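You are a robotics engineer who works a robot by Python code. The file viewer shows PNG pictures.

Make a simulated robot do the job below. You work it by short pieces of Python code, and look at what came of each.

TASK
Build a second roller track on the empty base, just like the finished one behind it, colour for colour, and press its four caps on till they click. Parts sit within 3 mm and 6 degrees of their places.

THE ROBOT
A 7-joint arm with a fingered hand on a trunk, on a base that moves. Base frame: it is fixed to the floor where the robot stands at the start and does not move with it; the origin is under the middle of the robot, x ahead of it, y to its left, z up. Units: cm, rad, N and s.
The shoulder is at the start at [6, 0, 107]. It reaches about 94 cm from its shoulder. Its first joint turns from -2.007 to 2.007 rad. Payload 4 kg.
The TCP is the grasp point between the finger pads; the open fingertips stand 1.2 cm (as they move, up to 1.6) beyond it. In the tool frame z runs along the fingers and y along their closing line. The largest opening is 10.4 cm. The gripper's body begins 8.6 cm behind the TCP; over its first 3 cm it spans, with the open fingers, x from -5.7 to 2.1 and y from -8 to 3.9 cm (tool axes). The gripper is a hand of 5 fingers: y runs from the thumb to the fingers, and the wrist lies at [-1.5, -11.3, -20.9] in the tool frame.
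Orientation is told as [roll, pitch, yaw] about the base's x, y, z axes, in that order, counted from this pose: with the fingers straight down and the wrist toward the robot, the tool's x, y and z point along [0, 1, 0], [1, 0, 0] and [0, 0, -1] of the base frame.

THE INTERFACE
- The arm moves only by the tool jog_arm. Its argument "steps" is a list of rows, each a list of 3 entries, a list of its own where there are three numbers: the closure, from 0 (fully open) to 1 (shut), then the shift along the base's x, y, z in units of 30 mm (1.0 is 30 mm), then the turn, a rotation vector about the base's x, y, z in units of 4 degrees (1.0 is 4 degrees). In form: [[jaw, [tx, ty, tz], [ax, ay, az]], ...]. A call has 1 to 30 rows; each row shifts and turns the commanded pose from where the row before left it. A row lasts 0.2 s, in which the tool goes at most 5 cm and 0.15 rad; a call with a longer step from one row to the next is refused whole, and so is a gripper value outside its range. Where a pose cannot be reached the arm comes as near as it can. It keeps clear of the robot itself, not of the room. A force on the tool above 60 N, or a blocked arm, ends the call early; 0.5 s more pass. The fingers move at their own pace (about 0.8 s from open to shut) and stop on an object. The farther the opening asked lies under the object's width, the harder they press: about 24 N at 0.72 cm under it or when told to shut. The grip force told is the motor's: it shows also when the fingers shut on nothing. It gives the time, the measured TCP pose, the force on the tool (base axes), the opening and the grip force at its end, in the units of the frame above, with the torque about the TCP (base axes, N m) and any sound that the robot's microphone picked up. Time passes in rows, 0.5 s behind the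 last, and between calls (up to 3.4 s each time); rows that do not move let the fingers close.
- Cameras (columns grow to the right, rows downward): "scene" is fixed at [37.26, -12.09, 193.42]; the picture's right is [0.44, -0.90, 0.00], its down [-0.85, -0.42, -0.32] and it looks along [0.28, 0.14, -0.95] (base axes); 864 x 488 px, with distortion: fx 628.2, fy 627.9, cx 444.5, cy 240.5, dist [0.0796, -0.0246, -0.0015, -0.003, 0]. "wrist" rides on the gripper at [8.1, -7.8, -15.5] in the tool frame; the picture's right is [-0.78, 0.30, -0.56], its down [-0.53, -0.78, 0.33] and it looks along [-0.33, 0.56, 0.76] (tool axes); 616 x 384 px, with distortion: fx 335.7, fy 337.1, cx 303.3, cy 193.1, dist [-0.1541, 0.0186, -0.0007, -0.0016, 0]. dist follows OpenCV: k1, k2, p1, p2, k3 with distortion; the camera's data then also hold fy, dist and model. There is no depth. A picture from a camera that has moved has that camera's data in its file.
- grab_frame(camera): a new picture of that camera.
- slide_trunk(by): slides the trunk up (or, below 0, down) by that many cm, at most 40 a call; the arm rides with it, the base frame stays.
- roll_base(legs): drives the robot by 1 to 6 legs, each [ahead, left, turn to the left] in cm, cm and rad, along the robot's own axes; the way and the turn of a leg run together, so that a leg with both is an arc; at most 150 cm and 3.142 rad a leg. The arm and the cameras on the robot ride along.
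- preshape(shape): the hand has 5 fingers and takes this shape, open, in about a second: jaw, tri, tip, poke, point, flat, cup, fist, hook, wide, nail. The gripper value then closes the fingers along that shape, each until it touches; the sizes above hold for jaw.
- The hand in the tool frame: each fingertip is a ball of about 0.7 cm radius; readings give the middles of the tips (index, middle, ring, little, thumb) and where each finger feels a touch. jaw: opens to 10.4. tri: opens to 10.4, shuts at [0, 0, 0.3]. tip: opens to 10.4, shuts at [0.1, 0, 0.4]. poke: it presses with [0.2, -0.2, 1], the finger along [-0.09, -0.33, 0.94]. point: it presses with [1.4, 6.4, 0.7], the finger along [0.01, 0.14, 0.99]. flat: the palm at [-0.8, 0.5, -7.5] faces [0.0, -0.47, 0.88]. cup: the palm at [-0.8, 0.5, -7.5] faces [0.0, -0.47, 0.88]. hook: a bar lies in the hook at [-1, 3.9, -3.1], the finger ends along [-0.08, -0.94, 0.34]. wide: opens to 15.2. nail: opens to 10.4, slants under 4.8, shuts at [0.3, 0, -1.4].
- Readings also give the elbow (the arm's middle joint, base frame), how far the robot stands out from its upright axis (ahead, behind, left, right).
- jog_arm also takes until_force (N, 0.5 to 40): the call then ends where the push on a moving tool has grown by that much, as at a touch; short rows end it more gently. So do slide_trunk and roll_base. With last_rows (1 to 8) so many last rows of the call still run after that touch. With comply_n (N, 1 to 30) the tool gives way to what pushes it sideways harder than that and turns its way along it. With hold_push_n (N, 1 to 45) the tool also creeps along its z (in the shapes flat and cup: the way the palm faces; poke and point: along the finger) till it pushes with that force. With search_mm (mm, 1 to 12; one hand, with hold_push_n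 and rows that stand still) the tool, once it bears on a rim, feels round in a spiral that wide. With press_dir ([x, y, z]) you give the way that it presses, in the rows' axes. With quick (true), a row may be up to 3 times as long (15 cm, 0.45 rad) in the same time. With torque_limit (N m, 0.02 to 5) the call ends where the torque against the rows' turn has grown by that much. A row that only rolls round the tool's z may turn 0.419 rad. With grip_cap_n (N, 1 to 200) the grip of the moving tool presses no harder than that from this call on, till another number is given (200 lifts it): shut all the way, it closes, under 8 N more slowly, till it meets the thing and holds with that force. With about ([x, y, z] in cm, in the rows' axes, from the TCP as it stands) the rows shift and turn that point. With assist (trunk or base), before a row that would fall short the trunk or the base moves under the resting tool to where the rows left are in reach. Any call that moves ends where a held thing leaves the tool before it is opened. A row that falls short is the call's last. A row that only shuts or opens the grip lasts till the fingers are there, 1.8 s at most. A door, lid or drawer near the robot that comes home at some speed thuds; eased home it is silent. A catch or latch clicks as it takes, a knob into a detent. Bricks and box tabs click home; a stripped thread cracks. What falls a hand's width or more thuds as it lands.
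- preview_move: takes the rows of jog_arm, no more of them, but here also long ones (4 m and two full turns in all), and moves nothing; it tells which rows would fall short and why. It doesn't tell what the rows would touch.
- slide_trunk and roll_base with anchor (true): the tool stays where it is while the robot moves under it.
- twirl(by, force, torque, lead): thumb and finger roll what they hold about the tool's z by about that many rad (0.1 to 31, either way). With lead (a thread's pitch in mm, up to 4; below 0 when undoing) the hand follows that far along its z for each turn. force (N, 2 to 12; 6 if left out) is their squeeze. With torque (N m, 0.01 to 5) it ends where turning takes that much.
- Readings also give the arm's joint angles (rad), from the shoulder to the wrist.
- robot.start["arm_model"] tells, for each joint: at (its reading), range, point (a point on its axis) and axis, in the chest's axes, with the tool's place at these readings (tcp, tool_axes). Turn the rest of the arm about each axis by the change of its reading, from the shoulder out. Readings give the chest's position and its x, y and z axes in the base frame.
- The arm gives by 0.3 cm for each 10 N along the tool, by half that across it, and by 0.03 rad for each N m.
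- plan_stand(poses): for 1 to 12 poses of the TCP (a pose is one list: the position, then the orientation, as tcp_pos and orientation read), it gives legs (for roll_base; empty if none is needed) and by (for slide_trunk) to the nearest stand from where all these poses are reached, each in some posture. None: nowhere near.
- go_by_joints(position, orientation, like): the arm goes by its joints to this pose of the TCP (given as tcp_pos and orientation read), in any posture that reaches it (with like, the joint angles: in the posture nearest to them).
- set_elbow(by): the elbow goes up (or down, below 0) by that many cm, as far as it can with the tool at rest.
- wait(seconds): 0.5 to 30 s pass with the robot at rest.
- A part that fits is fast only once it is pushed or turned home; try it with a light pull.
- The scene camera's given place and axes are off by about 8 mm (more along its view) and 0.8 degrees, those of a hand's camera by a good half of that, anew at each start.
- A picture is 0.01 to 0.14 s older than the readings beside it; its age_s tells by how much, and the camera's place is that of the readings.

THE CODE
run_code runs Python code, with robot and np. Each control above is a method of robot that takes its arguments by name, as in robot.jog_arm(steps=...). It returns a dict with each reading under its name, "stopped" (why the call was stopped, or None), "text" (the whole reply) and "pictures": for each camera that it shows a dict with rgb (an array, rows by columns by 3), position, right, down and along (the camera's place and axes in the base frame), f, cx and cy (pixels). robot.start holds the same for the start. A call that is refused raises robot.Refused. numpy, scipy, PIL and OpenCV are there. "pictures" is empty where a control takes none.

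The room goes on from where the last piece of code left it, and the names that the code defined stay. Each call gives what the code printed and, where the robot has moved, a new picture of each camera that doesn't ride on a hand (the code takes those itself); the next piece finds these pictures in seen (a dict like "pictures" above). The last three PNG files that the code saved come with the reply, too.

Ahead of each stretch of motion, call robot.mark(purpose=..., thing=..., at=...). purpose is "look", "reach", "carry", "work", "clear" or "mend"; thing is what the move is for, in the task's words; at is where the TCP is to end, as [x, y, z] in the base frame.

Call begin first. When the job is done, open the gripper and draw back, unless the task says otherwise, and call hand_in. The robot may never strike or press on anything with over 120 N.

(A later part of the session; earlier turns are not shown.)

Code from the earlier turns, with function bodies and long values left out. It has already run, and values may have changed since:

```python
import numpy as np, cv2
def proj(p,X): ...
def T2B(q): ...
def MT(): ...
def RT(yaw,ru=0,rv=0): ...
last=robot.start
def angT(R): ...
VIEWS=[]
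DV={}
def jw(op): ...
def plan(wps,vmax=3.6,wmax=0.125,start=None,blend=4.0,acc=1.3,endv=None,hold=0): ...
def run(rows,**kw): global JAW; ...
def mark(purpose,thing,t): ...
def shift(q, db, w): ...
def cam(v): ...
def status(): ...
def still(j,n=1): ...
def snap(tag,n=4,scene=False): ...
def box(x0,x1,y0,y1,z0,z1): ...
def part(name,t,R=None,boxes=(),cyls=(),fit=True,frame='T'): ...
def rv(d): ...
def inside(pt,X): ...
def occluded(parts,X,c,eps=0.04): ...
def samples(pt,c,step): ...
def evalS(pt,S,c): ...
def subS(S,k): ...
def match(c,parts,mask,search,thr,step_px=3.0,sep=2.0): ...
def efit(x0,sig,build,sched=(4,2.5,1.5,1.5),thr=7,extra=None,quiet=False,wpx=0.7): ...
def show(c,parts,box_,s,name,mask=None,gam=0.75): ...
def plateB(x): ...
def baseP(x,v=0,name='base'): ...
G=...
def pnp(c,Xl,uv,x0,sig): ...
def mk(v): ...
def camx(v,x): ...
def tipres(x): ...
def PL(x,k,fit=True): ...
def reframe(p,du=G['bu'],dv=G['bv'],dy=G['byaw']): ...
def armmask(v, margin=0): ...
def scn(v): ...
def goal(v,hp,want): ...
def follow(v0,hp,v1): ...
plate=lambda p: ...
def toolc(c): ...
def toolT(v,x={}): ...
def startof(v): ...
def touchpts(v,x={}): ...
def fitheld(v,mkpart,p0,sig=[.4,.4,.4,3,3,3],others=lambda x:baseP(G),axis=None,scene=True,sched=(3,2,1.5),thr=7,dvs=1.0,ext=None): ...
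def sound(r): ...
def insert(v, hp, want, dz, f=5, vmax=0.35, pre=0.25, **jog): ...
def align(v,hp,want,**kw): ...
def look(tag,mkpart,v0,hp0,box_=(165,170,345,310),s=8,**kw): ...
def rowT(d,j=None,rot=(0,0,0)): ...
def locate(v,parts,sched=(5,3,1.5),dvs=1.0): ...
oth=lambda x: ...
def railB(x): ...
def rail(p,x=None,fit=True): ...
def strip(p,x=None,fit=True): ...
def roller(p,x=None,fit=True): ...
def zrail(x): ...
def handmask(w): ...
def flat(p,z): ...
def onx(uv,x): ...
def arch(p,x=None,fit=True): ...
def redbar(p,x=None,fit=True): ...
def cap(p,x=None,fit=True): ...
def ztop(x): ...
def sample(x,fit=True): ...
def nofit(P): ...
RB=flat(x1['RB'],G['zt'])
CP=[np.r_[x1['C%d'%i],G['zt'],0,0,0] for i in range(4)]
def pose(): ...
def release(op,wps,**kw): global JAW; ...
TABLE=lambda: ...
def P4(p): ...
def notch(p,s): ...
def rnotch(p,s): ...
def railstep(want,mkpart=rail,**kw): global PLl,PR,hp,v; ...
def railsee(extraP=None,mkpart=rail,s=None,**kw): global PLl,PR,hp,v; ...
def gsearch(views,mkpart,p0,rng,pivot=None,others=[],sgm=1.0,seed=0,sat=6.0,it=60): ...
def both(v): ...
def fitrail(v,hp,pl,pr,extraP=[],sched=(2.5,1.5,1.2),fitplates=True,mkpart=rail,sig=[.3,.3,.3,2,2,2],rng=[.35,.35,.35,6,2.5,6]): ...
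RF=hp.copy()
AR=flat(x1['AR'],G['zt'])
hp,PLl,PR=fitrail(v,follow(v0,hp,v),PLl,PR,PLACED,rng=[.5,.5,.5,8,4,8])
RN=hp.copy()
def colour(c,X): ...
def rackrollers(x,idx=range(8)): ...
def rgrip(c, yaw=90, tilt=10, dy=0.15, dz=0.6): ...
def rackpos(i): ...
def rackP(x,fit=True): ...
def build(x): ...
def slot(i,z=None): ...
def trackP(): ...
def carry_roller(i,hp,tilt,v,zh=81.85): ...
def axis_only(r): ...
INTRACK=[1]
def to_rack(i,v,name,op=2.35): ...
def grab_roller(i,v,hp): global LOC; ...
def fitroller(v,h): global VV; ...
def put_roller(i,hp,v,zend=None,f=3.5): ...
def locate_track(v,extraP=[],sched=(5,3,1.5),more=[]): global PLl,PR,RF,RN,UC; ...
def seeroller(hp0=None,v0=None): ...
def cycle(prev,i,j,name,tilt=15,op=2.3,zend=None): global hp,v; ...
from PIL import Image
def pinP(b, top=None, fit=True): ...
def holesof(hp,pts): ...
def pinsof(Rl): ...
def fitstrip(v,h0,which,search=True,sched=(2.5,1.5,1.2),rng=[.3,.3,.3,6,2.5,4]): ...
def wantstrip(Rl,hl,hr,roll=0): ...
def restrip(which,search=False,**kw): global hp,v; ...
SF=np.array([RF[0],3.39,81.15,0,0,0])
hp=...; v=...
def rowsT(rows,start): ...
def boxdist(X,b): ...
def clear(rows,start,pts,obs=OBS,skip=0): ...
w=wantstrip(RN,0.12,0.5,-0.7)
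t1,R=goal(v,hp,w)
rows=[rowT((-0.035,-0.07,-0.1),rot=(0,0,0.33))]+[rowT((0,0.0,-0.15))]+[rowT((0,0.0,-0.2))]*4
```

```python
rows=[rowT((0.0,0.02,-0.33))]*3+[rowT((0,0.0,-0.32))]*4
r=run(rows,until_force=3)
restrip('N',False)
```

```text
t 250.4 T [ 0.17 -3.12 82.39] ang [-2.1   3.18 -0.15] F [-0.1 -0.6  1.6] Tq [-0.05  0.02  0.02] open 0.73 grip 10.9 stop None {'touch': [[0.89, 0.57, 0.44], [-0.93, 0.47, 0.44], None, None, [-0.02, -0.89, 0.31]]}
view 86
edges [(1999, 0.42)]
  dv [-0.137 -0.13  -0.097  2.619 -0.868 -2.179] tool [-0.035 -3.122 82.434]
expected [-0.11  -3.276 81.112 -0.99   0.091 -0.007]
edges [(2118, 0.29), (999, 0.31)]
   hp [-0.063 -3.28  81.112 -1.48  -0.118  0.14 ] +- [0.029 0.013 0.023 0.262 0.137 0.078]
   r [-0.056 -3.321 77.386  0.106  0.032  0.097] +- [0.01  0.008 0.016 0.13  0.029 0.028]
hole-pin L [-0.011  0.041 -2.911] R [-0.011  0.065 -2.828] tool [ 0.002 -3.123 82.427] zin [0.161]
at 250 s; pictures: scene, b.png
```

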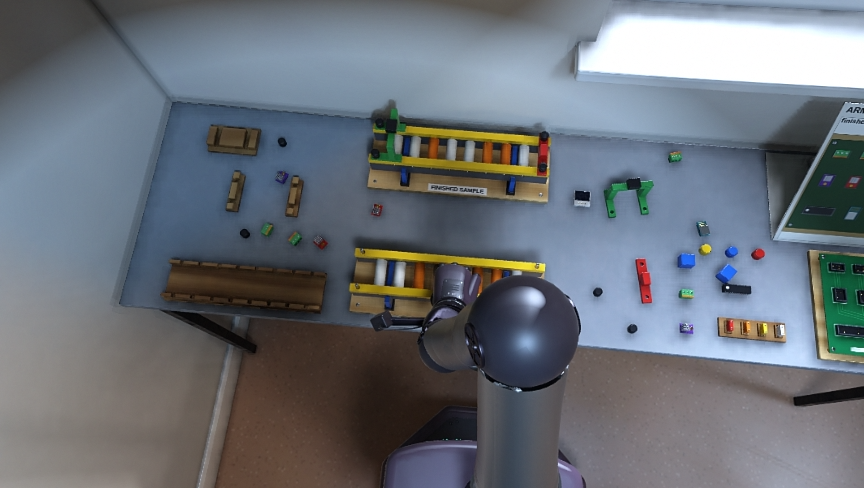

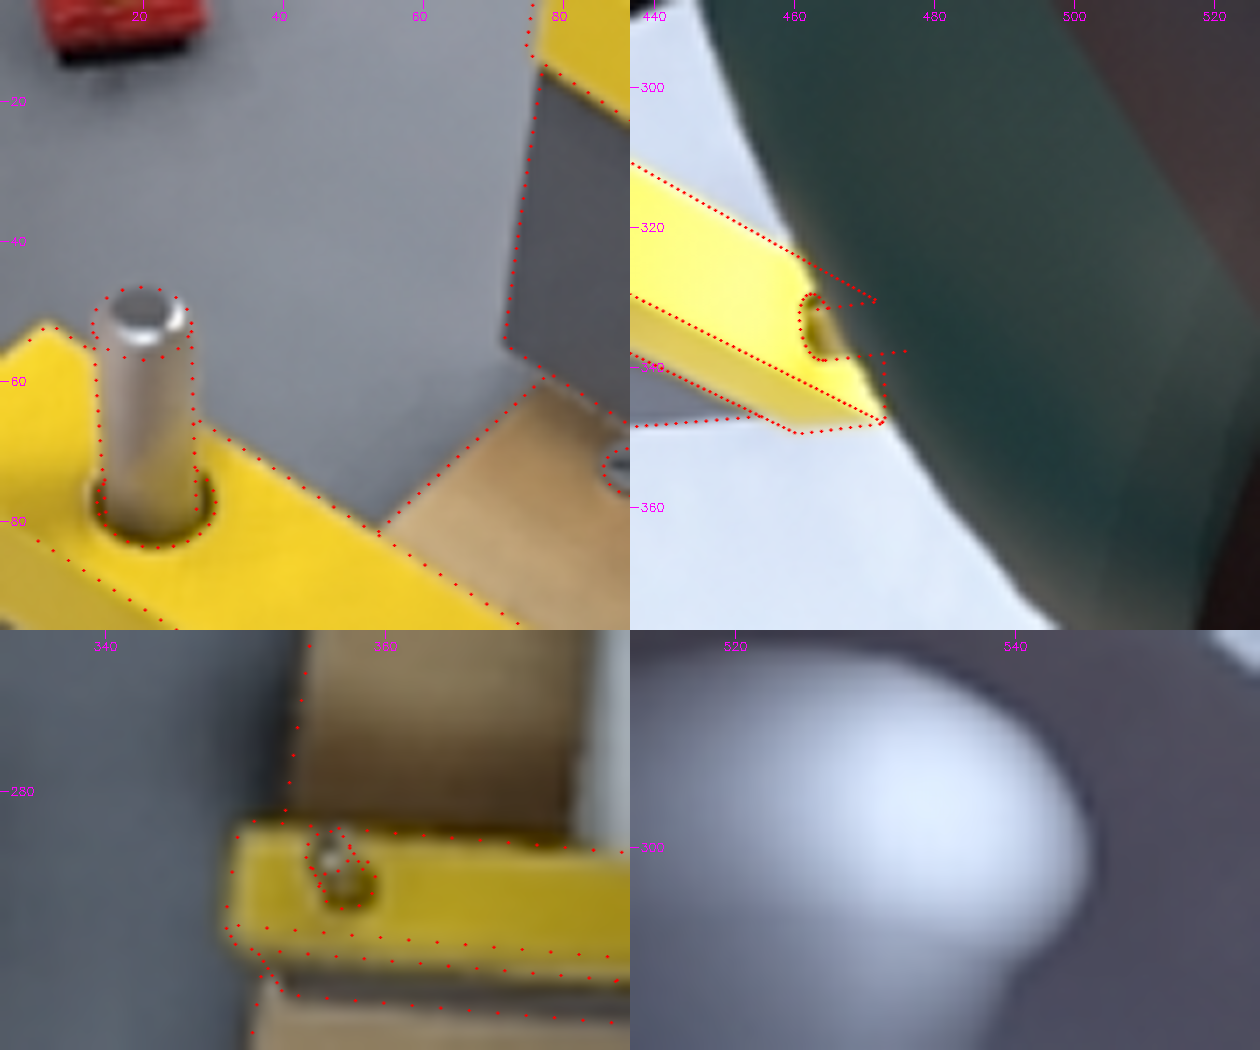

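```python
SN=np.array([RN[0],-3.3,81.15,0,0,0.1]); DONE=[strip(SF),strip(SN)]
c=scn(v); am=armmask(v)
x=efit({'a':AR,'r':RB,**{'c%d'%i:CP[i] for i in range(4)}},{'a':[.3,.3,.001,.001,.001,2],'r':[.3,.3,.001,.001,.001,2],**{'c%d'%i:[.3,.3,.001,.001,.001,.001] for i in range(4)}},lambda x:[(c,[arch(x['a']),redbar(x['r'])]+[cap(x['c%d'%i]) for i in range(4)],am)],sched=(3,2,1.5))
show(c,[arch(x['a']),redbar(x['r'])]+[cap(x['c%d'%i]) for i in range(4)],(560,160,720,345),6,'a.png',am,0.8)
blk=holesof(AR,[(G['k0'],0,6.8)])[0]; print(blk)
p,R=toolT(v)
def tryp(wps):
    rows=plan(wps,start=startof(v),vmax=9,acc=9,wmax=0.3); print(len(rows),robot.preview_move(steps=rows)['text'].split('\nfingertips')[0])
up=((0,-3,88),RT(0),None)
tryp([up,(blk+[0,0,0.35],RT(10.7),None,0.1),((20,5,93),RT(-30),None),((-12.84,0,89.5),RT(-90),None)])
tryp([up,(blk+[0,0,0.35],RT(100.7,25,0),None,0.1),((20,5,93),RT(30),None),((-12.84,0,89.5),RT(0,0,-25),None)])
tryp([up,((37.8,5.2,75.2),RT(98),None,0.1),((30,0,88),RT(90),None),((16,0,84.5),RT(90),None)])
tryp([up,((37.8,5.2,75.2),RT(-82),None,0.1),((30,0,88),RT(-90),None),((16,0,84.5),RT(-90),None)])
```

```text
edges [(208, 0.22)]
   a [ 34.723  19.529  73.027  -0.      0.    100.834] +- [0.029 0.028 0.001 0.001 0.001 0.424]
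   r [37.779  5.171 73.027 -0.     0.     8.096] +- [0.028 0.038 0.001 0.001 0.001 0.579]
   c0 [28.923  1.956 73.027  0.    -0.     0.   ] +- [0.076 0.078 0.001 0.001 0.001 0.001]
   c1 [35.492 -4.558 73.027 -0.    -0.    -0.   ] +- [0.061 0.058 0.001 0.001 0.001 0.001]
   c2 [-41.376   7.63   73.027   0.      0.     -0.   ] +- [0.054 0.056 0.001 0.001 0.001 0.001]
   c3 [-37.531  28.378  73.027   0.      0.     -0.   ] +- [0.055 0.062 0.001 0.001 0.001 0.001]
[34.13  22.655 79.827]
13 every row is in reach
16 every row is in reach
11 every row is in reach
10 every row is in reach
at 250 s; pictures: scene, a.png
```

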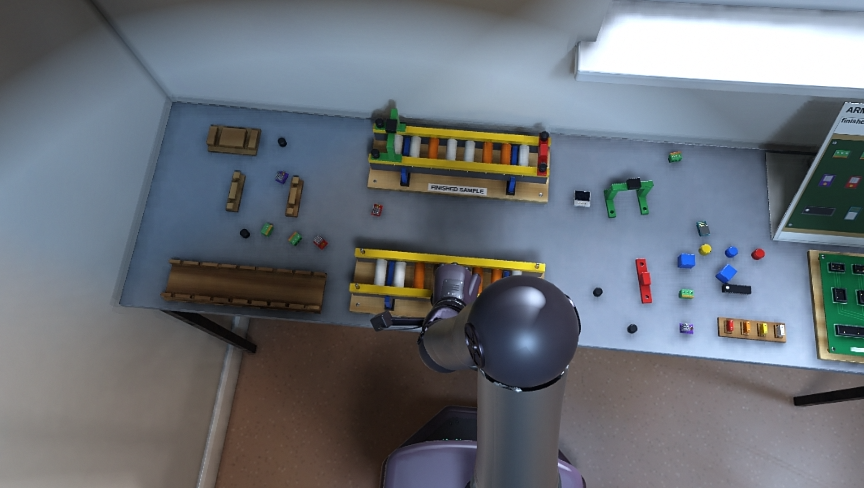

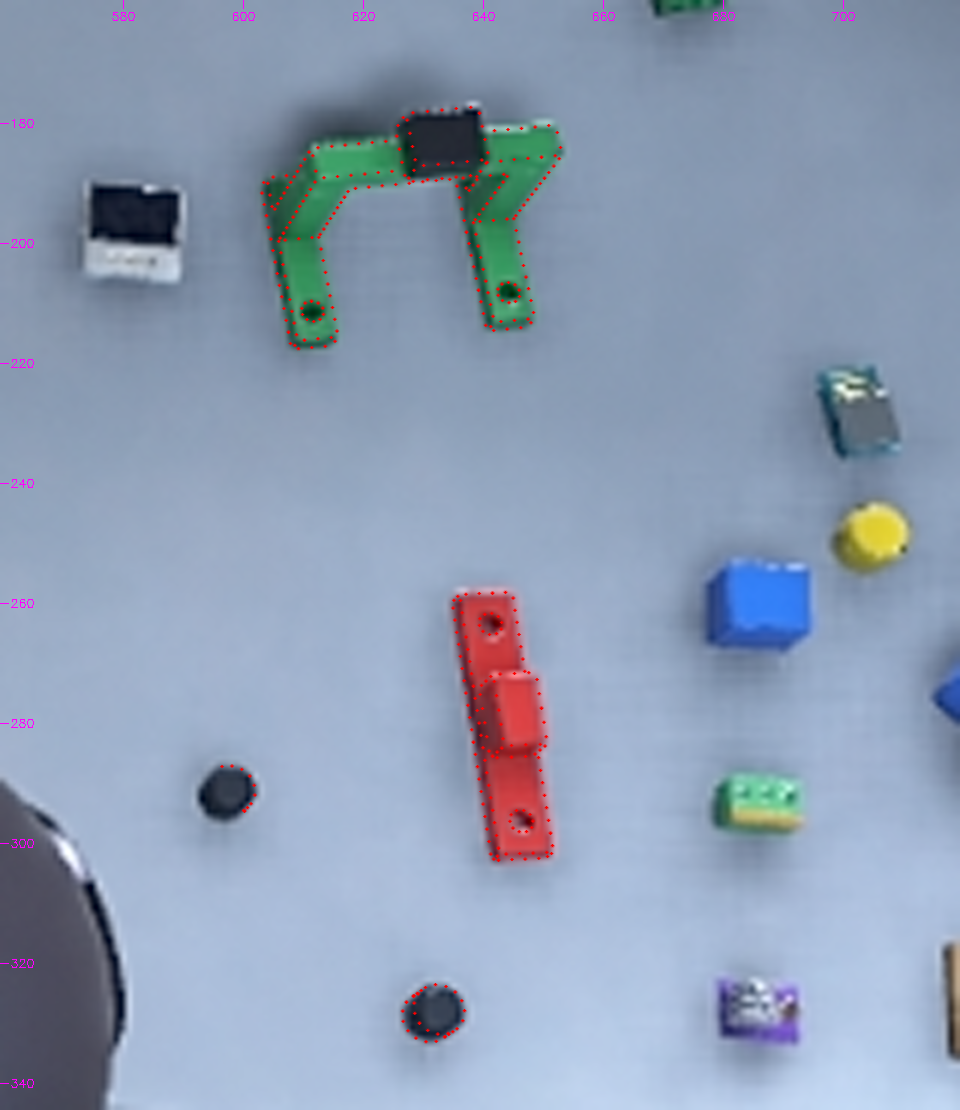

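```python
AR=x['a']; RB=x['r']; CP=[x['c%d'%i] for i in range(4)]
p,R=toolT(v); blk=holesof(AR,[(G['k0'],0,6.75)])[0]; t=blk+[0,0,0.35]; Rg=RT(AR[5]-90)
mark('clear','yellow strip',(p[0],p[1],86.8))
wps=[((p[0]+0.2,p[1]+0.1,87.6),RT(-2,2),None,3.0),((t[0]-1.5,t[1]-1.2,87.6),Rg,jw(3.2),4.5),(t+[0,0,2.4],Rg,jw(3.2))]
rows=release(2.5,wps,start=startof(v)); print(len(rows))
mark('reach','green arch',t); r=run(rows); print(sound(r))
snap('archabove',4,True); v=len(VIEWS)-1
x=efit({'a':AR},{'a':[.3,.3,.001,.001,.001,2]},lambda x:[(cam(v),[arch(x['a'])],mk(v)),(scn(v),[arch(x['a'])],armmask(v))],sched=(5,3,1.5))
show(cam(v),sample(G)+[arch(x['a'])],(0,0,616,384),2,'a.png',mk(v),0.8)
```

```text
18
t 256.0 T [34.33 22.55 82.32] ang [10.78  0.36 -0.12] F [-0.7  0.1  0. ] Tq [ 0.01 -0.    0.01] open 3.09 grip 0.1 stop None {}
[]
view 87
edges [(282, 0.43), (38, 0.61)]
   a [ 34.78   19.401  73.027   0.      0.    100.551] +- [0.006 0.007 0.001 0.001 0.001 0.125]
at 256 s; pictures: scene, a.png
```

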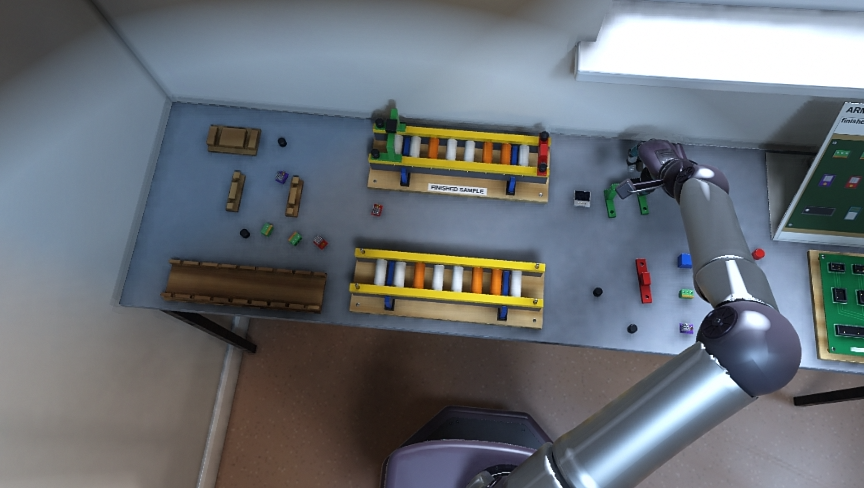

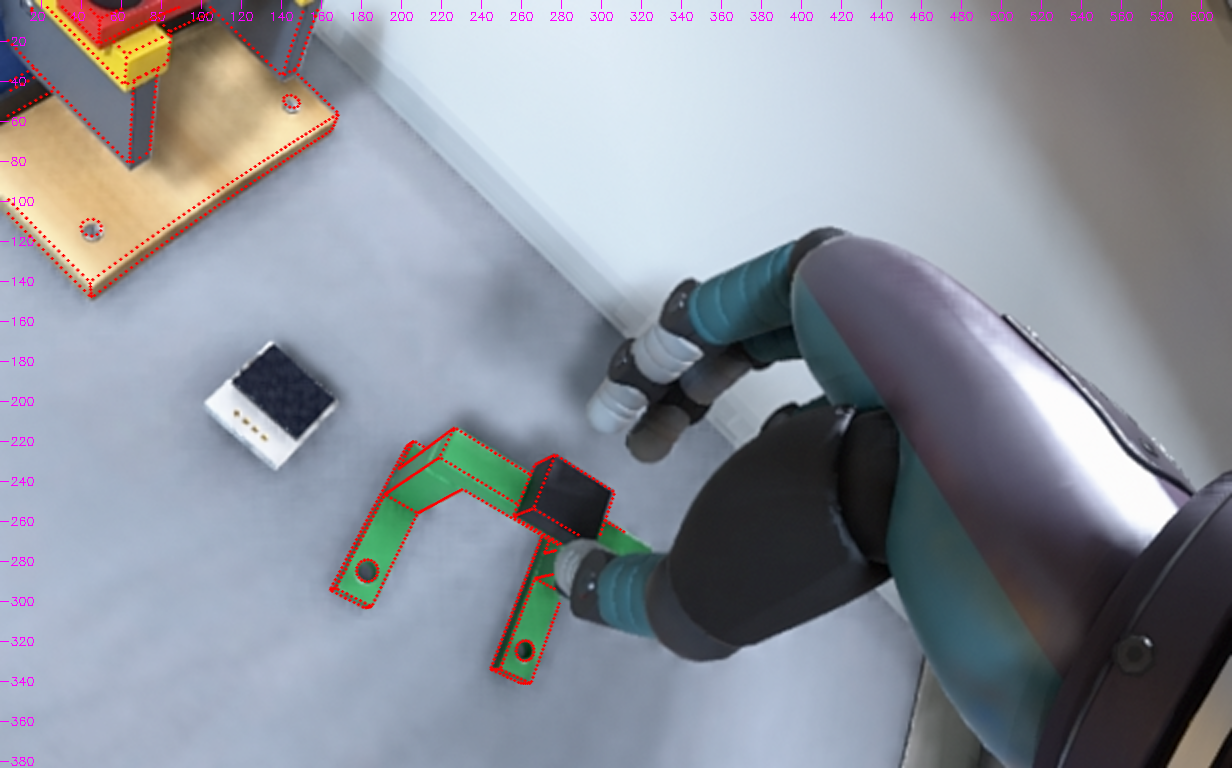

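```python
k='_dv%d'%v; am=armmask(v)
x=efit({'a':AR,k:np.zeros(6)},{'a':[.04,.04,.001,.001,.001,1],k:[.1,.1,.1,.003,.003,.003]},lambda x:[(camx(v,x),sample(G)+[arch(x['a'])],mk(v)),(scn(v),[arch(x['a'])],am)],sched=(5,3,1.5))
DV[v]=x[k]; AR=x['a']; print(toolT(v)[0])
blk=holesof(AR,[(G['k0']+0.1,0,6.72)])[0]; t=blk+[0,0,0.35]; Rg=RT(AR[5]-90)
r=run(plan([(t+[0,0,1.3],Rg,jw(3.0),0.5),(t,Rg,jw(2.9))],start=startof(v),vmax=0.6,acc=0.6),until_force=3)
snap('archpre',3,False); v=len(VIEWS)-1
locate(v,sample(G)+[arch(AR)]); p,R=toolT(v); d=t-p; print(d)
if np.linalg.norm(d)<0.4:
    r=run(([rowT(d)] if np.linalg.norm(d)>0.12 else [])+still(1.0),grip_cap_n=11)
    snap('archgrip',4,True); v=len(VIEWS)-1
    hp,VV=fitheld(v,arch,AR,sig=[.2,.2,.05,1,1,2],others=lambda x:sample(G),sched=(5,3,1.5))
    print(touchpts(v)); print(last['fingertips'])
    show(cam(v),VV[0][1],(120,130,400,370),4,'a.png',mk(v),0.8)
```

```text
edges [(575, 0.33), (36, 0.34)]
   a [ 34.701  19.525  73.027  -0.      0.    100.594] +- [0.016 0.02  0.001 0.001 0.001 0.129]
[34.193 22.55  82.426]
t 257.5 T [34.23 22.8  80.1 ] ang [11.24 -0.18 -0.12] F [-0.3  0.2  0.2] Tq [ 0.01 -0.01  0.02] open 2.95 grip 0.0 stop None {}
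view 88
edges [(517, 0.33)]
  dv [-0.026  0.032 -0.05   0.249 -0.874 -1.992] tool [34.153 22.76  80.159]
[-0.051 -0.031 -0.062]
t 258.8 T [34.24 22.79 80.08] ang [11.24 -0.18 -0.12] F [-0.4  0.3  0.9] Tq [ 0.01  0.02 -0.03] open 1.56 grip 10.6 stop None {'mean force': [-0.13, 0.01, -0.01], 'touch': [[0.81, 1.04, 0.38], [-0.8, 0.91, 0.45], None, None, [0.07, -1.02, 0.34]]}
view 89
edges [(522, 0.35), (849, 0.3)]
   hp [34.538 19.478 73.088 -1.162  1.405 98.256] +- [0.017 0.024 0.032 0.197 0.186 0.129]
  dv [-0.034  0.009 -0.014  0.394 -0.364 -1.71 ] touch [] tool [34.143 22.776 80.111]
[array([33.147, 23.638, 79.728]), array([34.752, 23.823, 79.66 ]), array([34.273, 21.761, 79.773])]
[[0.73, 1.52, 0.4], [-0.96, 1.38, 0.4], [-2.45, -0.74, -5.93], [-3.64, -0.77, -6.47], [0.02, -1.53, 0.3]]
at 259 s; pictures: scene, a.png
```

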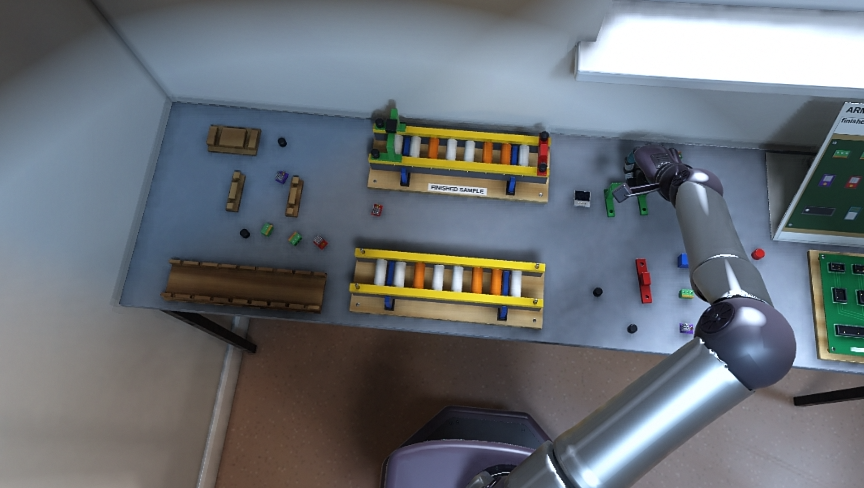

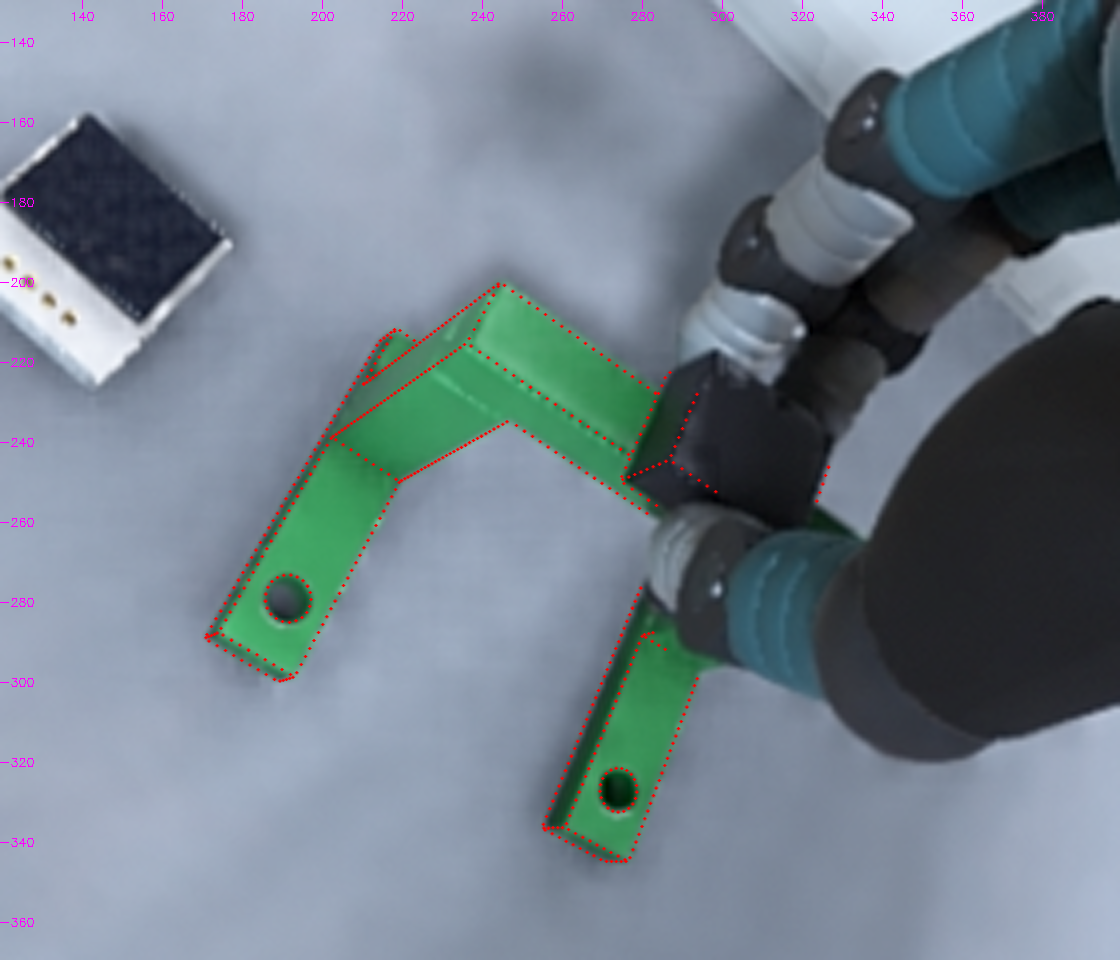

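```python
p,R=toolT(v)
apts=(holesof(hp,[(a,s*3.3+b,0) for a in np.linspace(-1,5,7) for b in(-.7,.7) for s in(-1,1)])-p)@R
PL=(pinsof(RF)[0]+pinsof(RN)[0])/2; print(pinsof(RF),pinsof(RN))
want=np.array([PL[0],PL[1],84.6,0,0,0]); t,Rn=goal(v,hp,want); print(t,angT(Rn))
wps=[((p[0]-0.3,p[1]-0.6,86.0),MT().T@R,None,4),((22,9,94.0),RT(-20),None,7),((t[0]+1.5,t[1],93.7),Rn,None,2.0),(t,Rn,None)]
rows=plan(wps,start=startof(v),vmax=3.0,acc=0.9,wmax=0.11); print(len(rows)); clear(rows,startof(v),apts)
txt=robot.preview_move(steps=rows)['text'].split('\nfingertips')[0]; print(txt)
if 'every row' in txt:
    mark('carry','green arch',t-[0,0,2.3]); r=run(rows); print(sound(r))
    v0=v; snap('archover',5,True); v=len(VIEWS)-1
    h0=follow(v0,hp,v); locate(v,trackP()+DONE+nofit([arch(h0)])); h0=follow(v0,hp,v); print(h0)
    show(cam(v),trackP()+DONE+[arch(h0)],(0,0,616,384),2,'a.png',mk(v),0.8)
```

```text
[[-16.059   3.34   83.969]
 [ 15.941   3.38   83.941]] [[-16.052  -3.36   83.99 ]
 [ 15.948  -3.306  83.972]]
[-12.931  -0.06   91.713] [-87.066  -0.345  -1.454]
24
  sample   10.34 at row 5.8 [29.3 17.1 89.1]
  sample2  6.89 at row 7.5 [26.  13.6 91.2]
  sarch    17.27 at row 19.0 [-5.4  1.6 93.8]
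  track    2.20 at row 24.0 [-12.9  -0.1  91.7]
  pinsL    0.55 at row 24.0 [-12.9  -0.1  91.7]
  pinsR    2.76 at row 12.8 [12.7  6.5 93.9]
  rack     11.45 at row 24.0 [-12.9  -0.1  91.7]
  wall     12.32 at row 0.2 [34.1 22.8 80.3]
every row is in reach
t 265.0 T [-12.81  -0.07  91.59] ang [-87.39  -0.31  -1.26] F [-0.3  0.5 -0.8] Tq [0.03 0.03 0.02] open 1.41 grip 10.7 stop None {'touch': [[0.84, 0.93, 0.42], [-0.85, 1.02, 0.43], None, None, [-0.07, -1.05, 0.28]]}
[]
view 90
edges [(1082, 0.45)]
  dv [-0.15   0.124 -0.167  0.317 -4.373  1.171] tool [-13.04    0.031  91.582]
[-16.178   0.091  84.476  -0.097   0.112  -0.398]
at 265 s; pictures: scene, a.png
```

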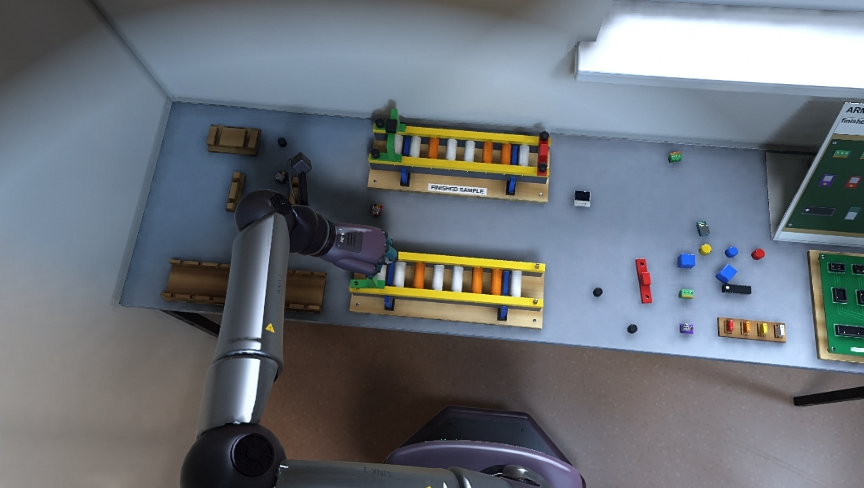

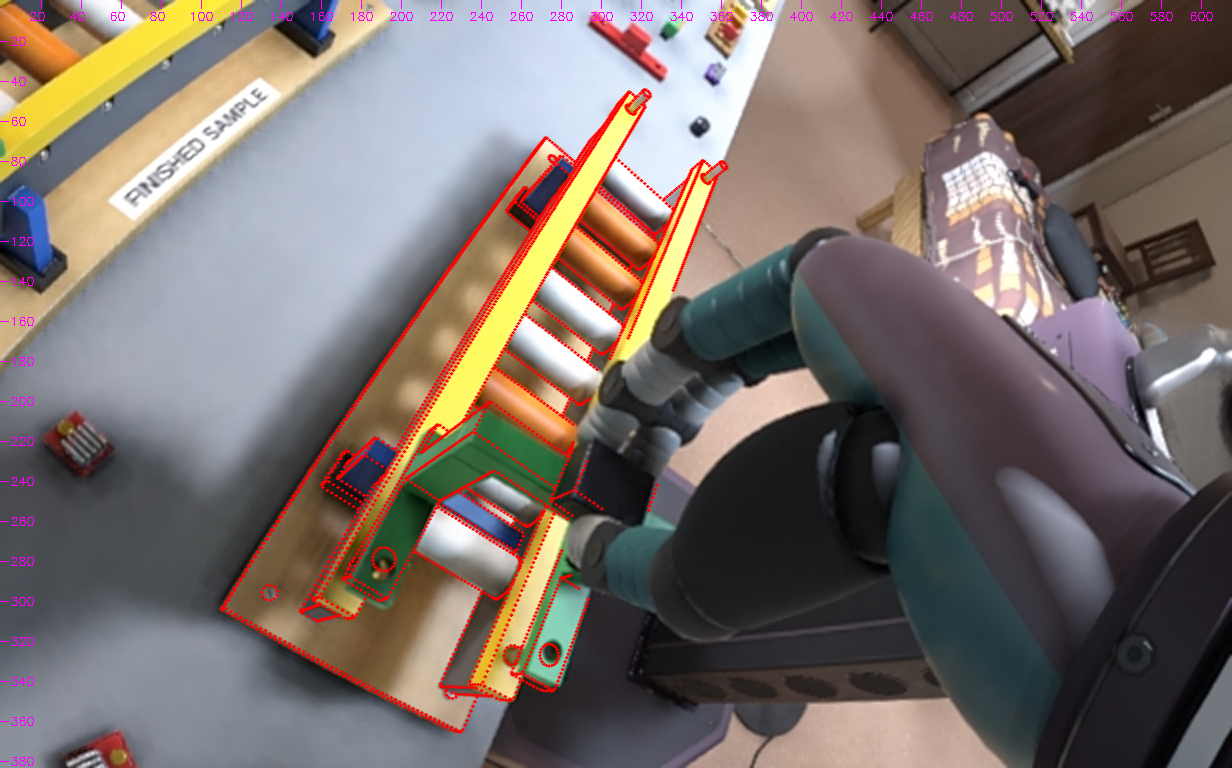

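```python
MORE=[]
def fitcross(v,h0,mkpart,side,search=True,sched=(2.5,1.5,1.2),rng=[.25,.25,.25,4,4,5],z0=None):
    global DONE
    k='_dv%d'%v; am=armmask(v)
    stat=baseP(G)+[plate(PLl),plate(PR)]+nofit([roller(np.r_[slot(i),0,0,0]) for i in INTRACK])+sample(G)+MORE
    if search: h0=gsearch(both(v),mkpart,h0,rng,pivot=toolT(v)[0]-[0,0,0.35],others=stat+[rail(RF),rail(RN)]+DONE)
    def build(x):
        P=stat+[rail(x['rf']),rail(x['rn']),strip(x['sf']),strip(x['sn']),mkpart(x['hp'])]; return [(camx(v,x),P,mk(v)),(scn(v),P,am,1.0)]
    sr=[.06,.04,.01,0.8,.02,.06]; ss=[.08,.08,.01,.3,.01,.15]
    x=efit({'hp':h0,'rf':RF.copy(),'rn':RN.copy(),'sf':SF.copy(),'sn':SN.copy(),k:DV[v].copy()},{'hp':[.2,.2,.1,2,2,2],'rf':sr,'rn':sr,'sf':ss,'sn':ss,k:[.05,.05,.05,.001,.001,.001]},build,sched=sched,thr=6)
    DV[v]=x[k]; hp=x['hp']; RF[:]=x['rf']; RN[:]=x['rn']; SF[:]=x['sf']; SN[:]=x['sn']; DONE=[strip(SF),strip(SN)]
    H=holesof(hp,[(0,s*G['nv'],0) for s in(1,-1)]); Pn=np.array([pinsof(RF)[side],pinsof(RN)[side]])
    print('hole-pin far',(H-Pn)[0].round(3),'near',(H-Pn)[1].round(3),'tool',toolT(v)[0])
    V=build(x); c=V[0][0]; ims=[]; ims2=[]
    for X in Pn:
        uv=proj(c,T2B(X))[0].astype(int); x0=int(np.clip(uv[0]-35,0,616-70)); y0=int(np.clip(uv[1]-35,0,384-70))
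        show(c,V[0][1],(x0,y0,x0+70,y0+70),9,'t.png',mk(v),0.7); ims.append(np.array(Image.open('t.png')))
        uv=proj(V[1][0],T2B(X))[0].astype(int); x0=uv[0]-22; y0=uv[1]-15
        show(V[1][0],V[1][1],(x0,y0,x0+45,y0+30),14,'t.png',am,0.7); ims2.append(np.array(Image.open('t.png')))
    import os; os.remove('t.png')
    Image.fromarray(np.vstack([np.hstack(ims),np.hstack(ims2)])).save('b.png'); globals()['VV']=V
    return hp
def wantcross(side,h):
    a,b=pinsof(RF)[side],pinsof(RN)[side]; m=(a+b)/2
    return np.r_[m[:2],m[2]+h,0,0,np.degrees(np.arctan2(-(a-b)[0],(a-b)[1]))]
def recross(mkpart,side,search=True,**kw):
    global v,hp
    v0=v; snap('x',5,True); v=len(VIEWS)-1
    h0=follow(v0,hp,v); locate(v,trackP()+sample(G)+DONE+MORE+nofit([mkpart(h0)])); h0=follow(v0,hp,v); print('expected',h0)
    hp=fitcross(v,h0,mkpart,side,search,**kw)
hp=fitcross(v,h0,arch,0)
```

```text
search -0.771 from -0.66 [-0.03 -0.02 -0.03  0.87 -0.06  3.88]
edges [(1652, 0.33), (1157, 0.29)]
   hp [-16.19   -0.039  84.558   0.69    0.021   3.386] +- [0.015 0.013 0.027 0.105 0.168 0.12 ]
   rf [-0.092  3.325 77.361 -0.097  0.049  0.099] +- [0.021 0.017 0.01  0.325 0.02  0.046]
   rn [-0.054 -3.346 77.386 -0.02   0.029  0.098] +- [0.02  0.013 0.01  0.349 0.02  0.043]
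   sf [-0.004  3.391 81.15   0.015 -0.     0.123] +- [0.021 0.01  0.01  0.281 0.01  0.037]
   sn [-0.033 -3.314 81.151 -0.094 -0.     0.238] +- [0.021 0.01  0.009 0.275 0.01  0.037]
hole-pin far [-0.298 -0.055  0.628] near [0.055 0.039 0.529] tool [-13.029   0.029  91.712]
at 265 s; pictures: b.png
```

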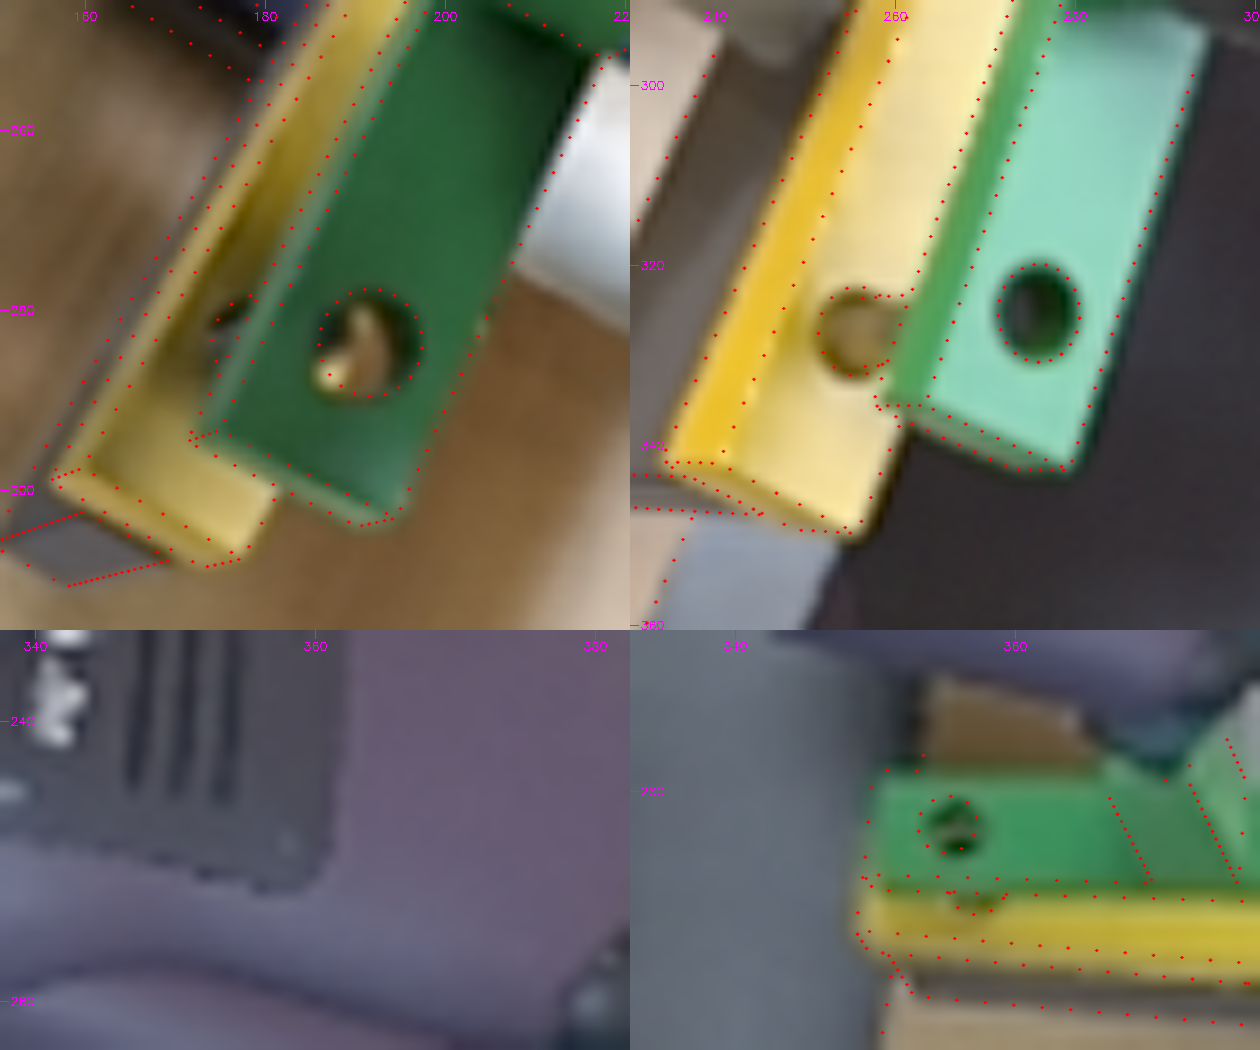

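```python
r=align(v,hp,wantcross(0,0.2),vmax=0.4,acc=0.4,wmax=0.025)
recross(arch,0,True,rng=[.15,.15,.15,2,2,2])
```

```text
t 266.1 T [-12.69  -0.18  91.18] ang [-90.09  -0.8   -1.5 ] F [-0.5  0.4 -0.2] Tq [ 0.02  0.02 -0.01] open 1.42 grip 10.9 stop None {'touch': [[0.83, 0.88, 0.36], [-0.76, 1.03, 0.39], None, None, [-0.03, -1.04, 0.32]]}
view 91
edges [(1584, 0.37)]
  dv [ 0.076  0.112 -0.235  0.532  1.21  -0.994] tool [-12.918  -0.091  91.333]
expected [-16.056  -0.045  84.169   0.4    -0.167   0.65 ]
search -0.77 from -0.769 [ 0.01  0.    0.    0.09 -0.05  0.21]
edges [(1664, 0.29), (1154, 0.29)]
   hp [-16.022  -0.051  84.22    0.317  -0.058   0.691] +- [0.015 0.013 0.028 0.105 0.165 0.12 ]
   rf [-0.103  3.322 77.361  0.083  0.048  0.14 ] +- [0.02  0.01  0.01  0.314 0.02  0.042]
   rn [-0.081 -3.344 77.383 -0.425  0.027  0.104] +- [0.02  0.013 0.01  0.355 0.02  0.042]
   sf [-0.013  3.38  81.151  0.061 -0.     0.172] +- [0.022 0.009 0.01  0.262 0.01  0.036]
   sn [-0.029 -3.315 81.151 -0.079 -0.     0.317] +- [0.021 0.01  0.009 0.272 0.01  0.038]
hole-pin far [ 0.036 -0.026  0.268] near [ 0.096 -0.026  0.216] tool [-12.865  -0.1    91.361]
at 266 s; pictures: scene, b.png
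```

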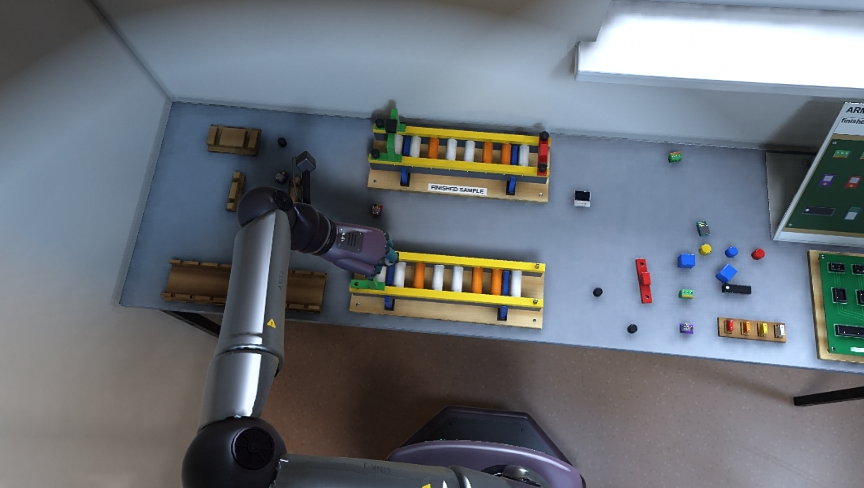

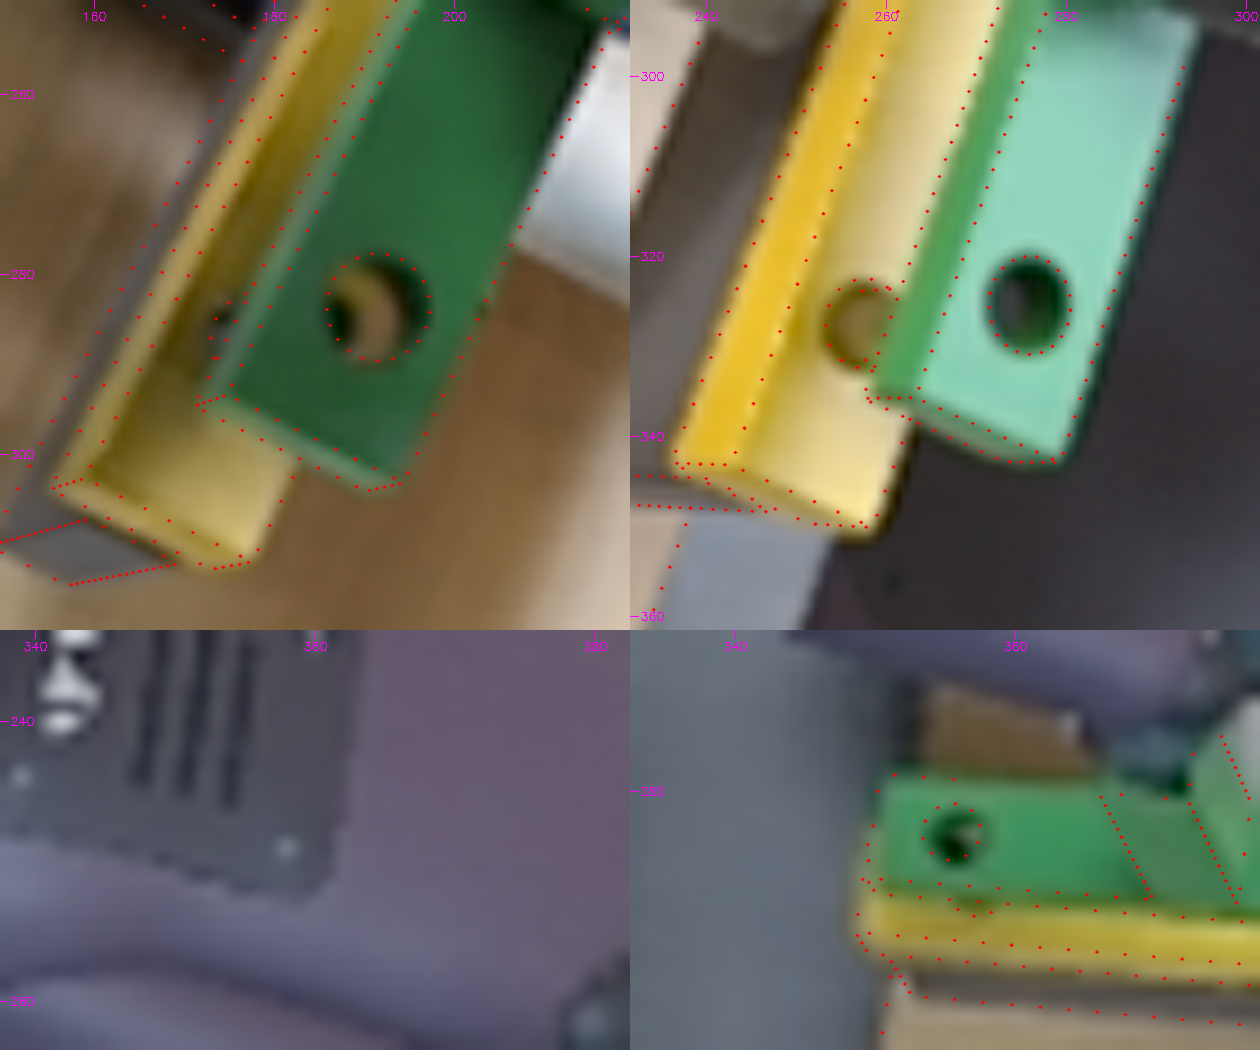

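```python
rows=[rowT((-0.05,0.0,-0.08),rot=(0,0,-0.4))]+[rowT((0,0.0,-0.15))]+[rowT((0,0.0,-0.2))]*3
r=run(rows,until_force=3)
recross(arch,0,True,rng=[.25,.25,.3,4,4,3])
```

```text
t 267.6 T [-12.65  -0.24  90.34] ang [-90.65  -0.96  -1.43] F [-0.2  0.2 -0.6] Tq [-0.02  0.02  0.07] open 1.45 grip 11.0 stop None {'touch': [[0.84, 1.0, 0.4], [-0.76, 0.97, 0.42], None, None, [-0.03, -0.98, 0.3]]}
view 92
edges [(1546, 0.37)]
  dv [-0.104  0.12  -0.23   0.526  0.903 -0.828] tool [-12.932  -0.128  90.486]
expected [-16.082  -0.047  83.342   0.264  -0.112  -0.021]
search -0.748 from -0.736 [-0.02  0.    0.04  0.14 -0.14 -0.78]
edges [(1616, 0.29), (1149, 0.29)]
   hp [-16.089   0.017  83.389   0.082   0.25   -0.847] +- [0.014 0.013 0.026 0.1   0.163 0.117]
   rf [-0.108  3.325 77.362  0.223  0.047  0.166] +- [0.02  0.01  0.01  0.292 0.02  0.039]
   rn [-0.098 -3.338 77.381 -0.055  0.024  0.099] +- [0.019 0.013 0.01  0.365 0.02  0.043]
   sf [-0.019  3.384 81.151  0.118 -0.     0.186] +- [0.022 0.009 0.01  0.256 0.01  0.035]
   sn [-0.029 -3.308 81.149 -0.042  0.     0.33 ] +- [0.021 0.011 0.009 0.273 0.01  0.039]
hole-pin far [ 0.062  0.063 -0.576] near [-0.043  0.078 -0.598] tool [-12.898  -0.118  90.502]
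at 268 s; pictures: scene, b.png
```

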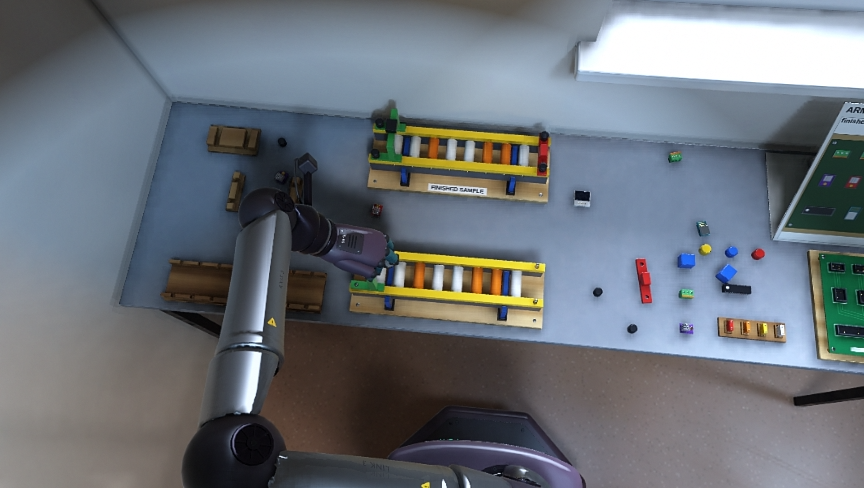

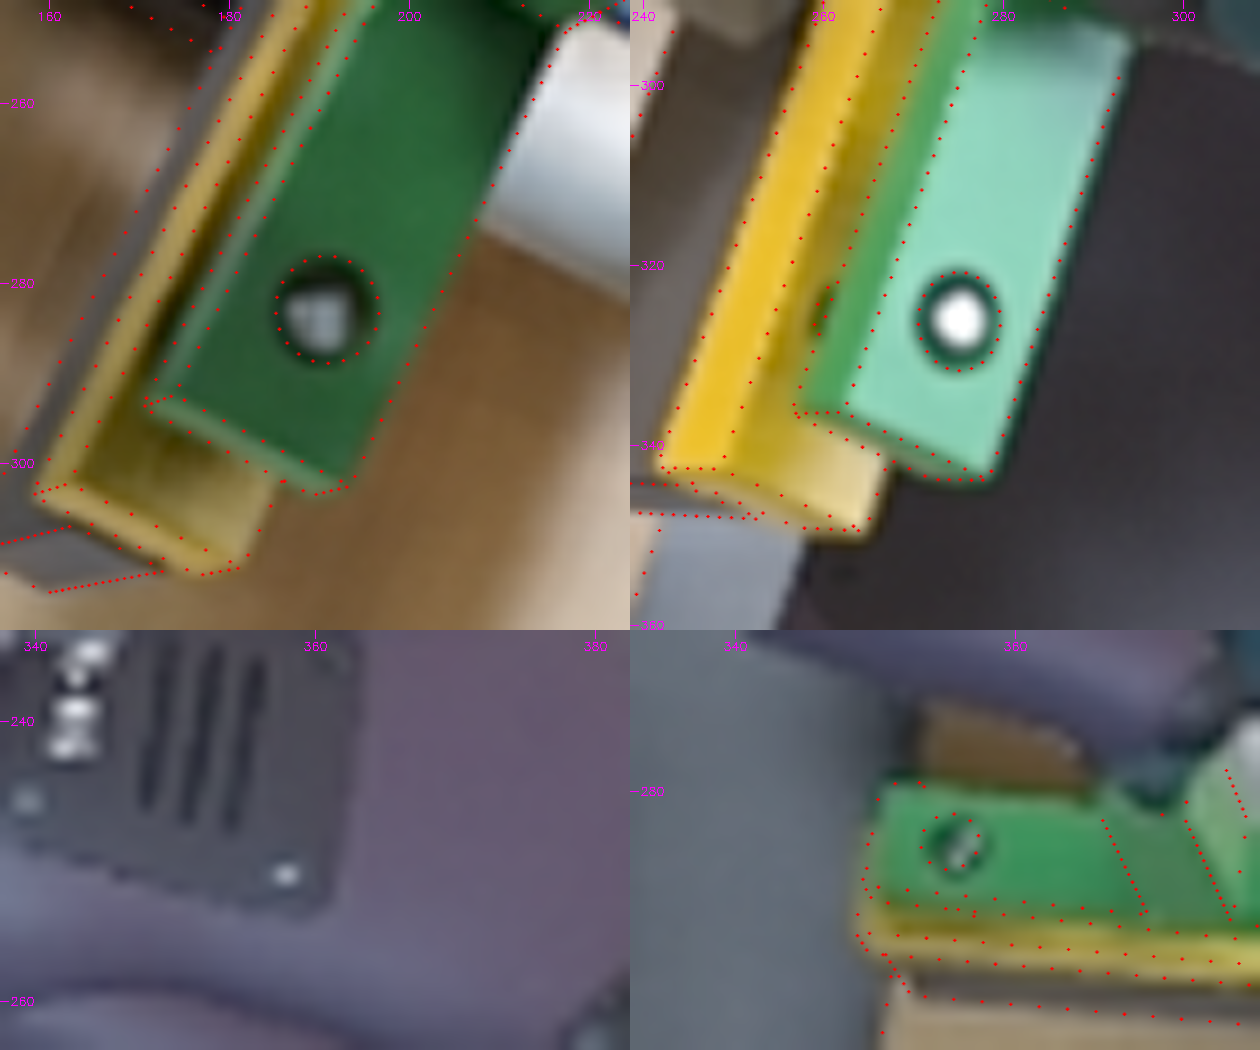

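```python
rows=[rowT((0.0,0.01,-0.3),rot=(0,0,0.4))]*2+[rowT((0,0.0,-0.22))]*3
r=run(rows,until_force=3)
recross(arch,0,False)
```

```text
t 269.4 T [-12.67  -0.29  89.38] ang [-90.2   -0.93  -1.61] F [-0.2  0.9 -0.3] Tq [ 0.01 -0.    0.02] open 1.52 grip 11.6 stop stopped in row 5: the force on the tool changed by as much as was asked; the commanded pose now lies on the row's line, as far along as the tool got {'touch': [[0.8, 1.01, 0.35], [-0.86, 1.02, 0.4], None, None, [0.12, -1.0, 0.34]]}
view 93
edges [(1519, 0.38)]
  dv [-0.16   0.052 -0.16   0.745  1.739 -0.128] tool [-12.876  -0.127  89.427]
expected [-16.066  -0.015  82.314   0.123   0.241  -0.343]
edges [(1548, 0.32), (1147, 0.3)]
   hp [-16.066   0.015  82.363   0.316   0.597  -0.457] +- [0.015 0.014 0.029 0.109 0.172 0.128]
   rf [-0.087  3.325 77.362  0.273  0.048  0.169] +- [0.015 0.009 0.01  0.171 0.02  0.035]
   rn [-0.057 -3.338 77.377 -0.137  0.022  0.083] +- [0.016 0.012 0.01  0.237 0.02  0.039]
   sf [ 0.008  3.384 81.151  0.154 -0.     0.182] +- [0.019 0.009 0.01  0.26  0.01  0.036]
   sn [-0.027 -3.306 81.149 -0.154 -0.     0.279] +- [0.024 0.011 0.009 0.279 0.01  0.04 ]
hole-pin far [ 0.042  0.067 -1.59 ] near [-0.039  0.062 -1.634] tool [-12.831  -0.117  89.442]
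at 269 s; pictures: scene, b.png
```

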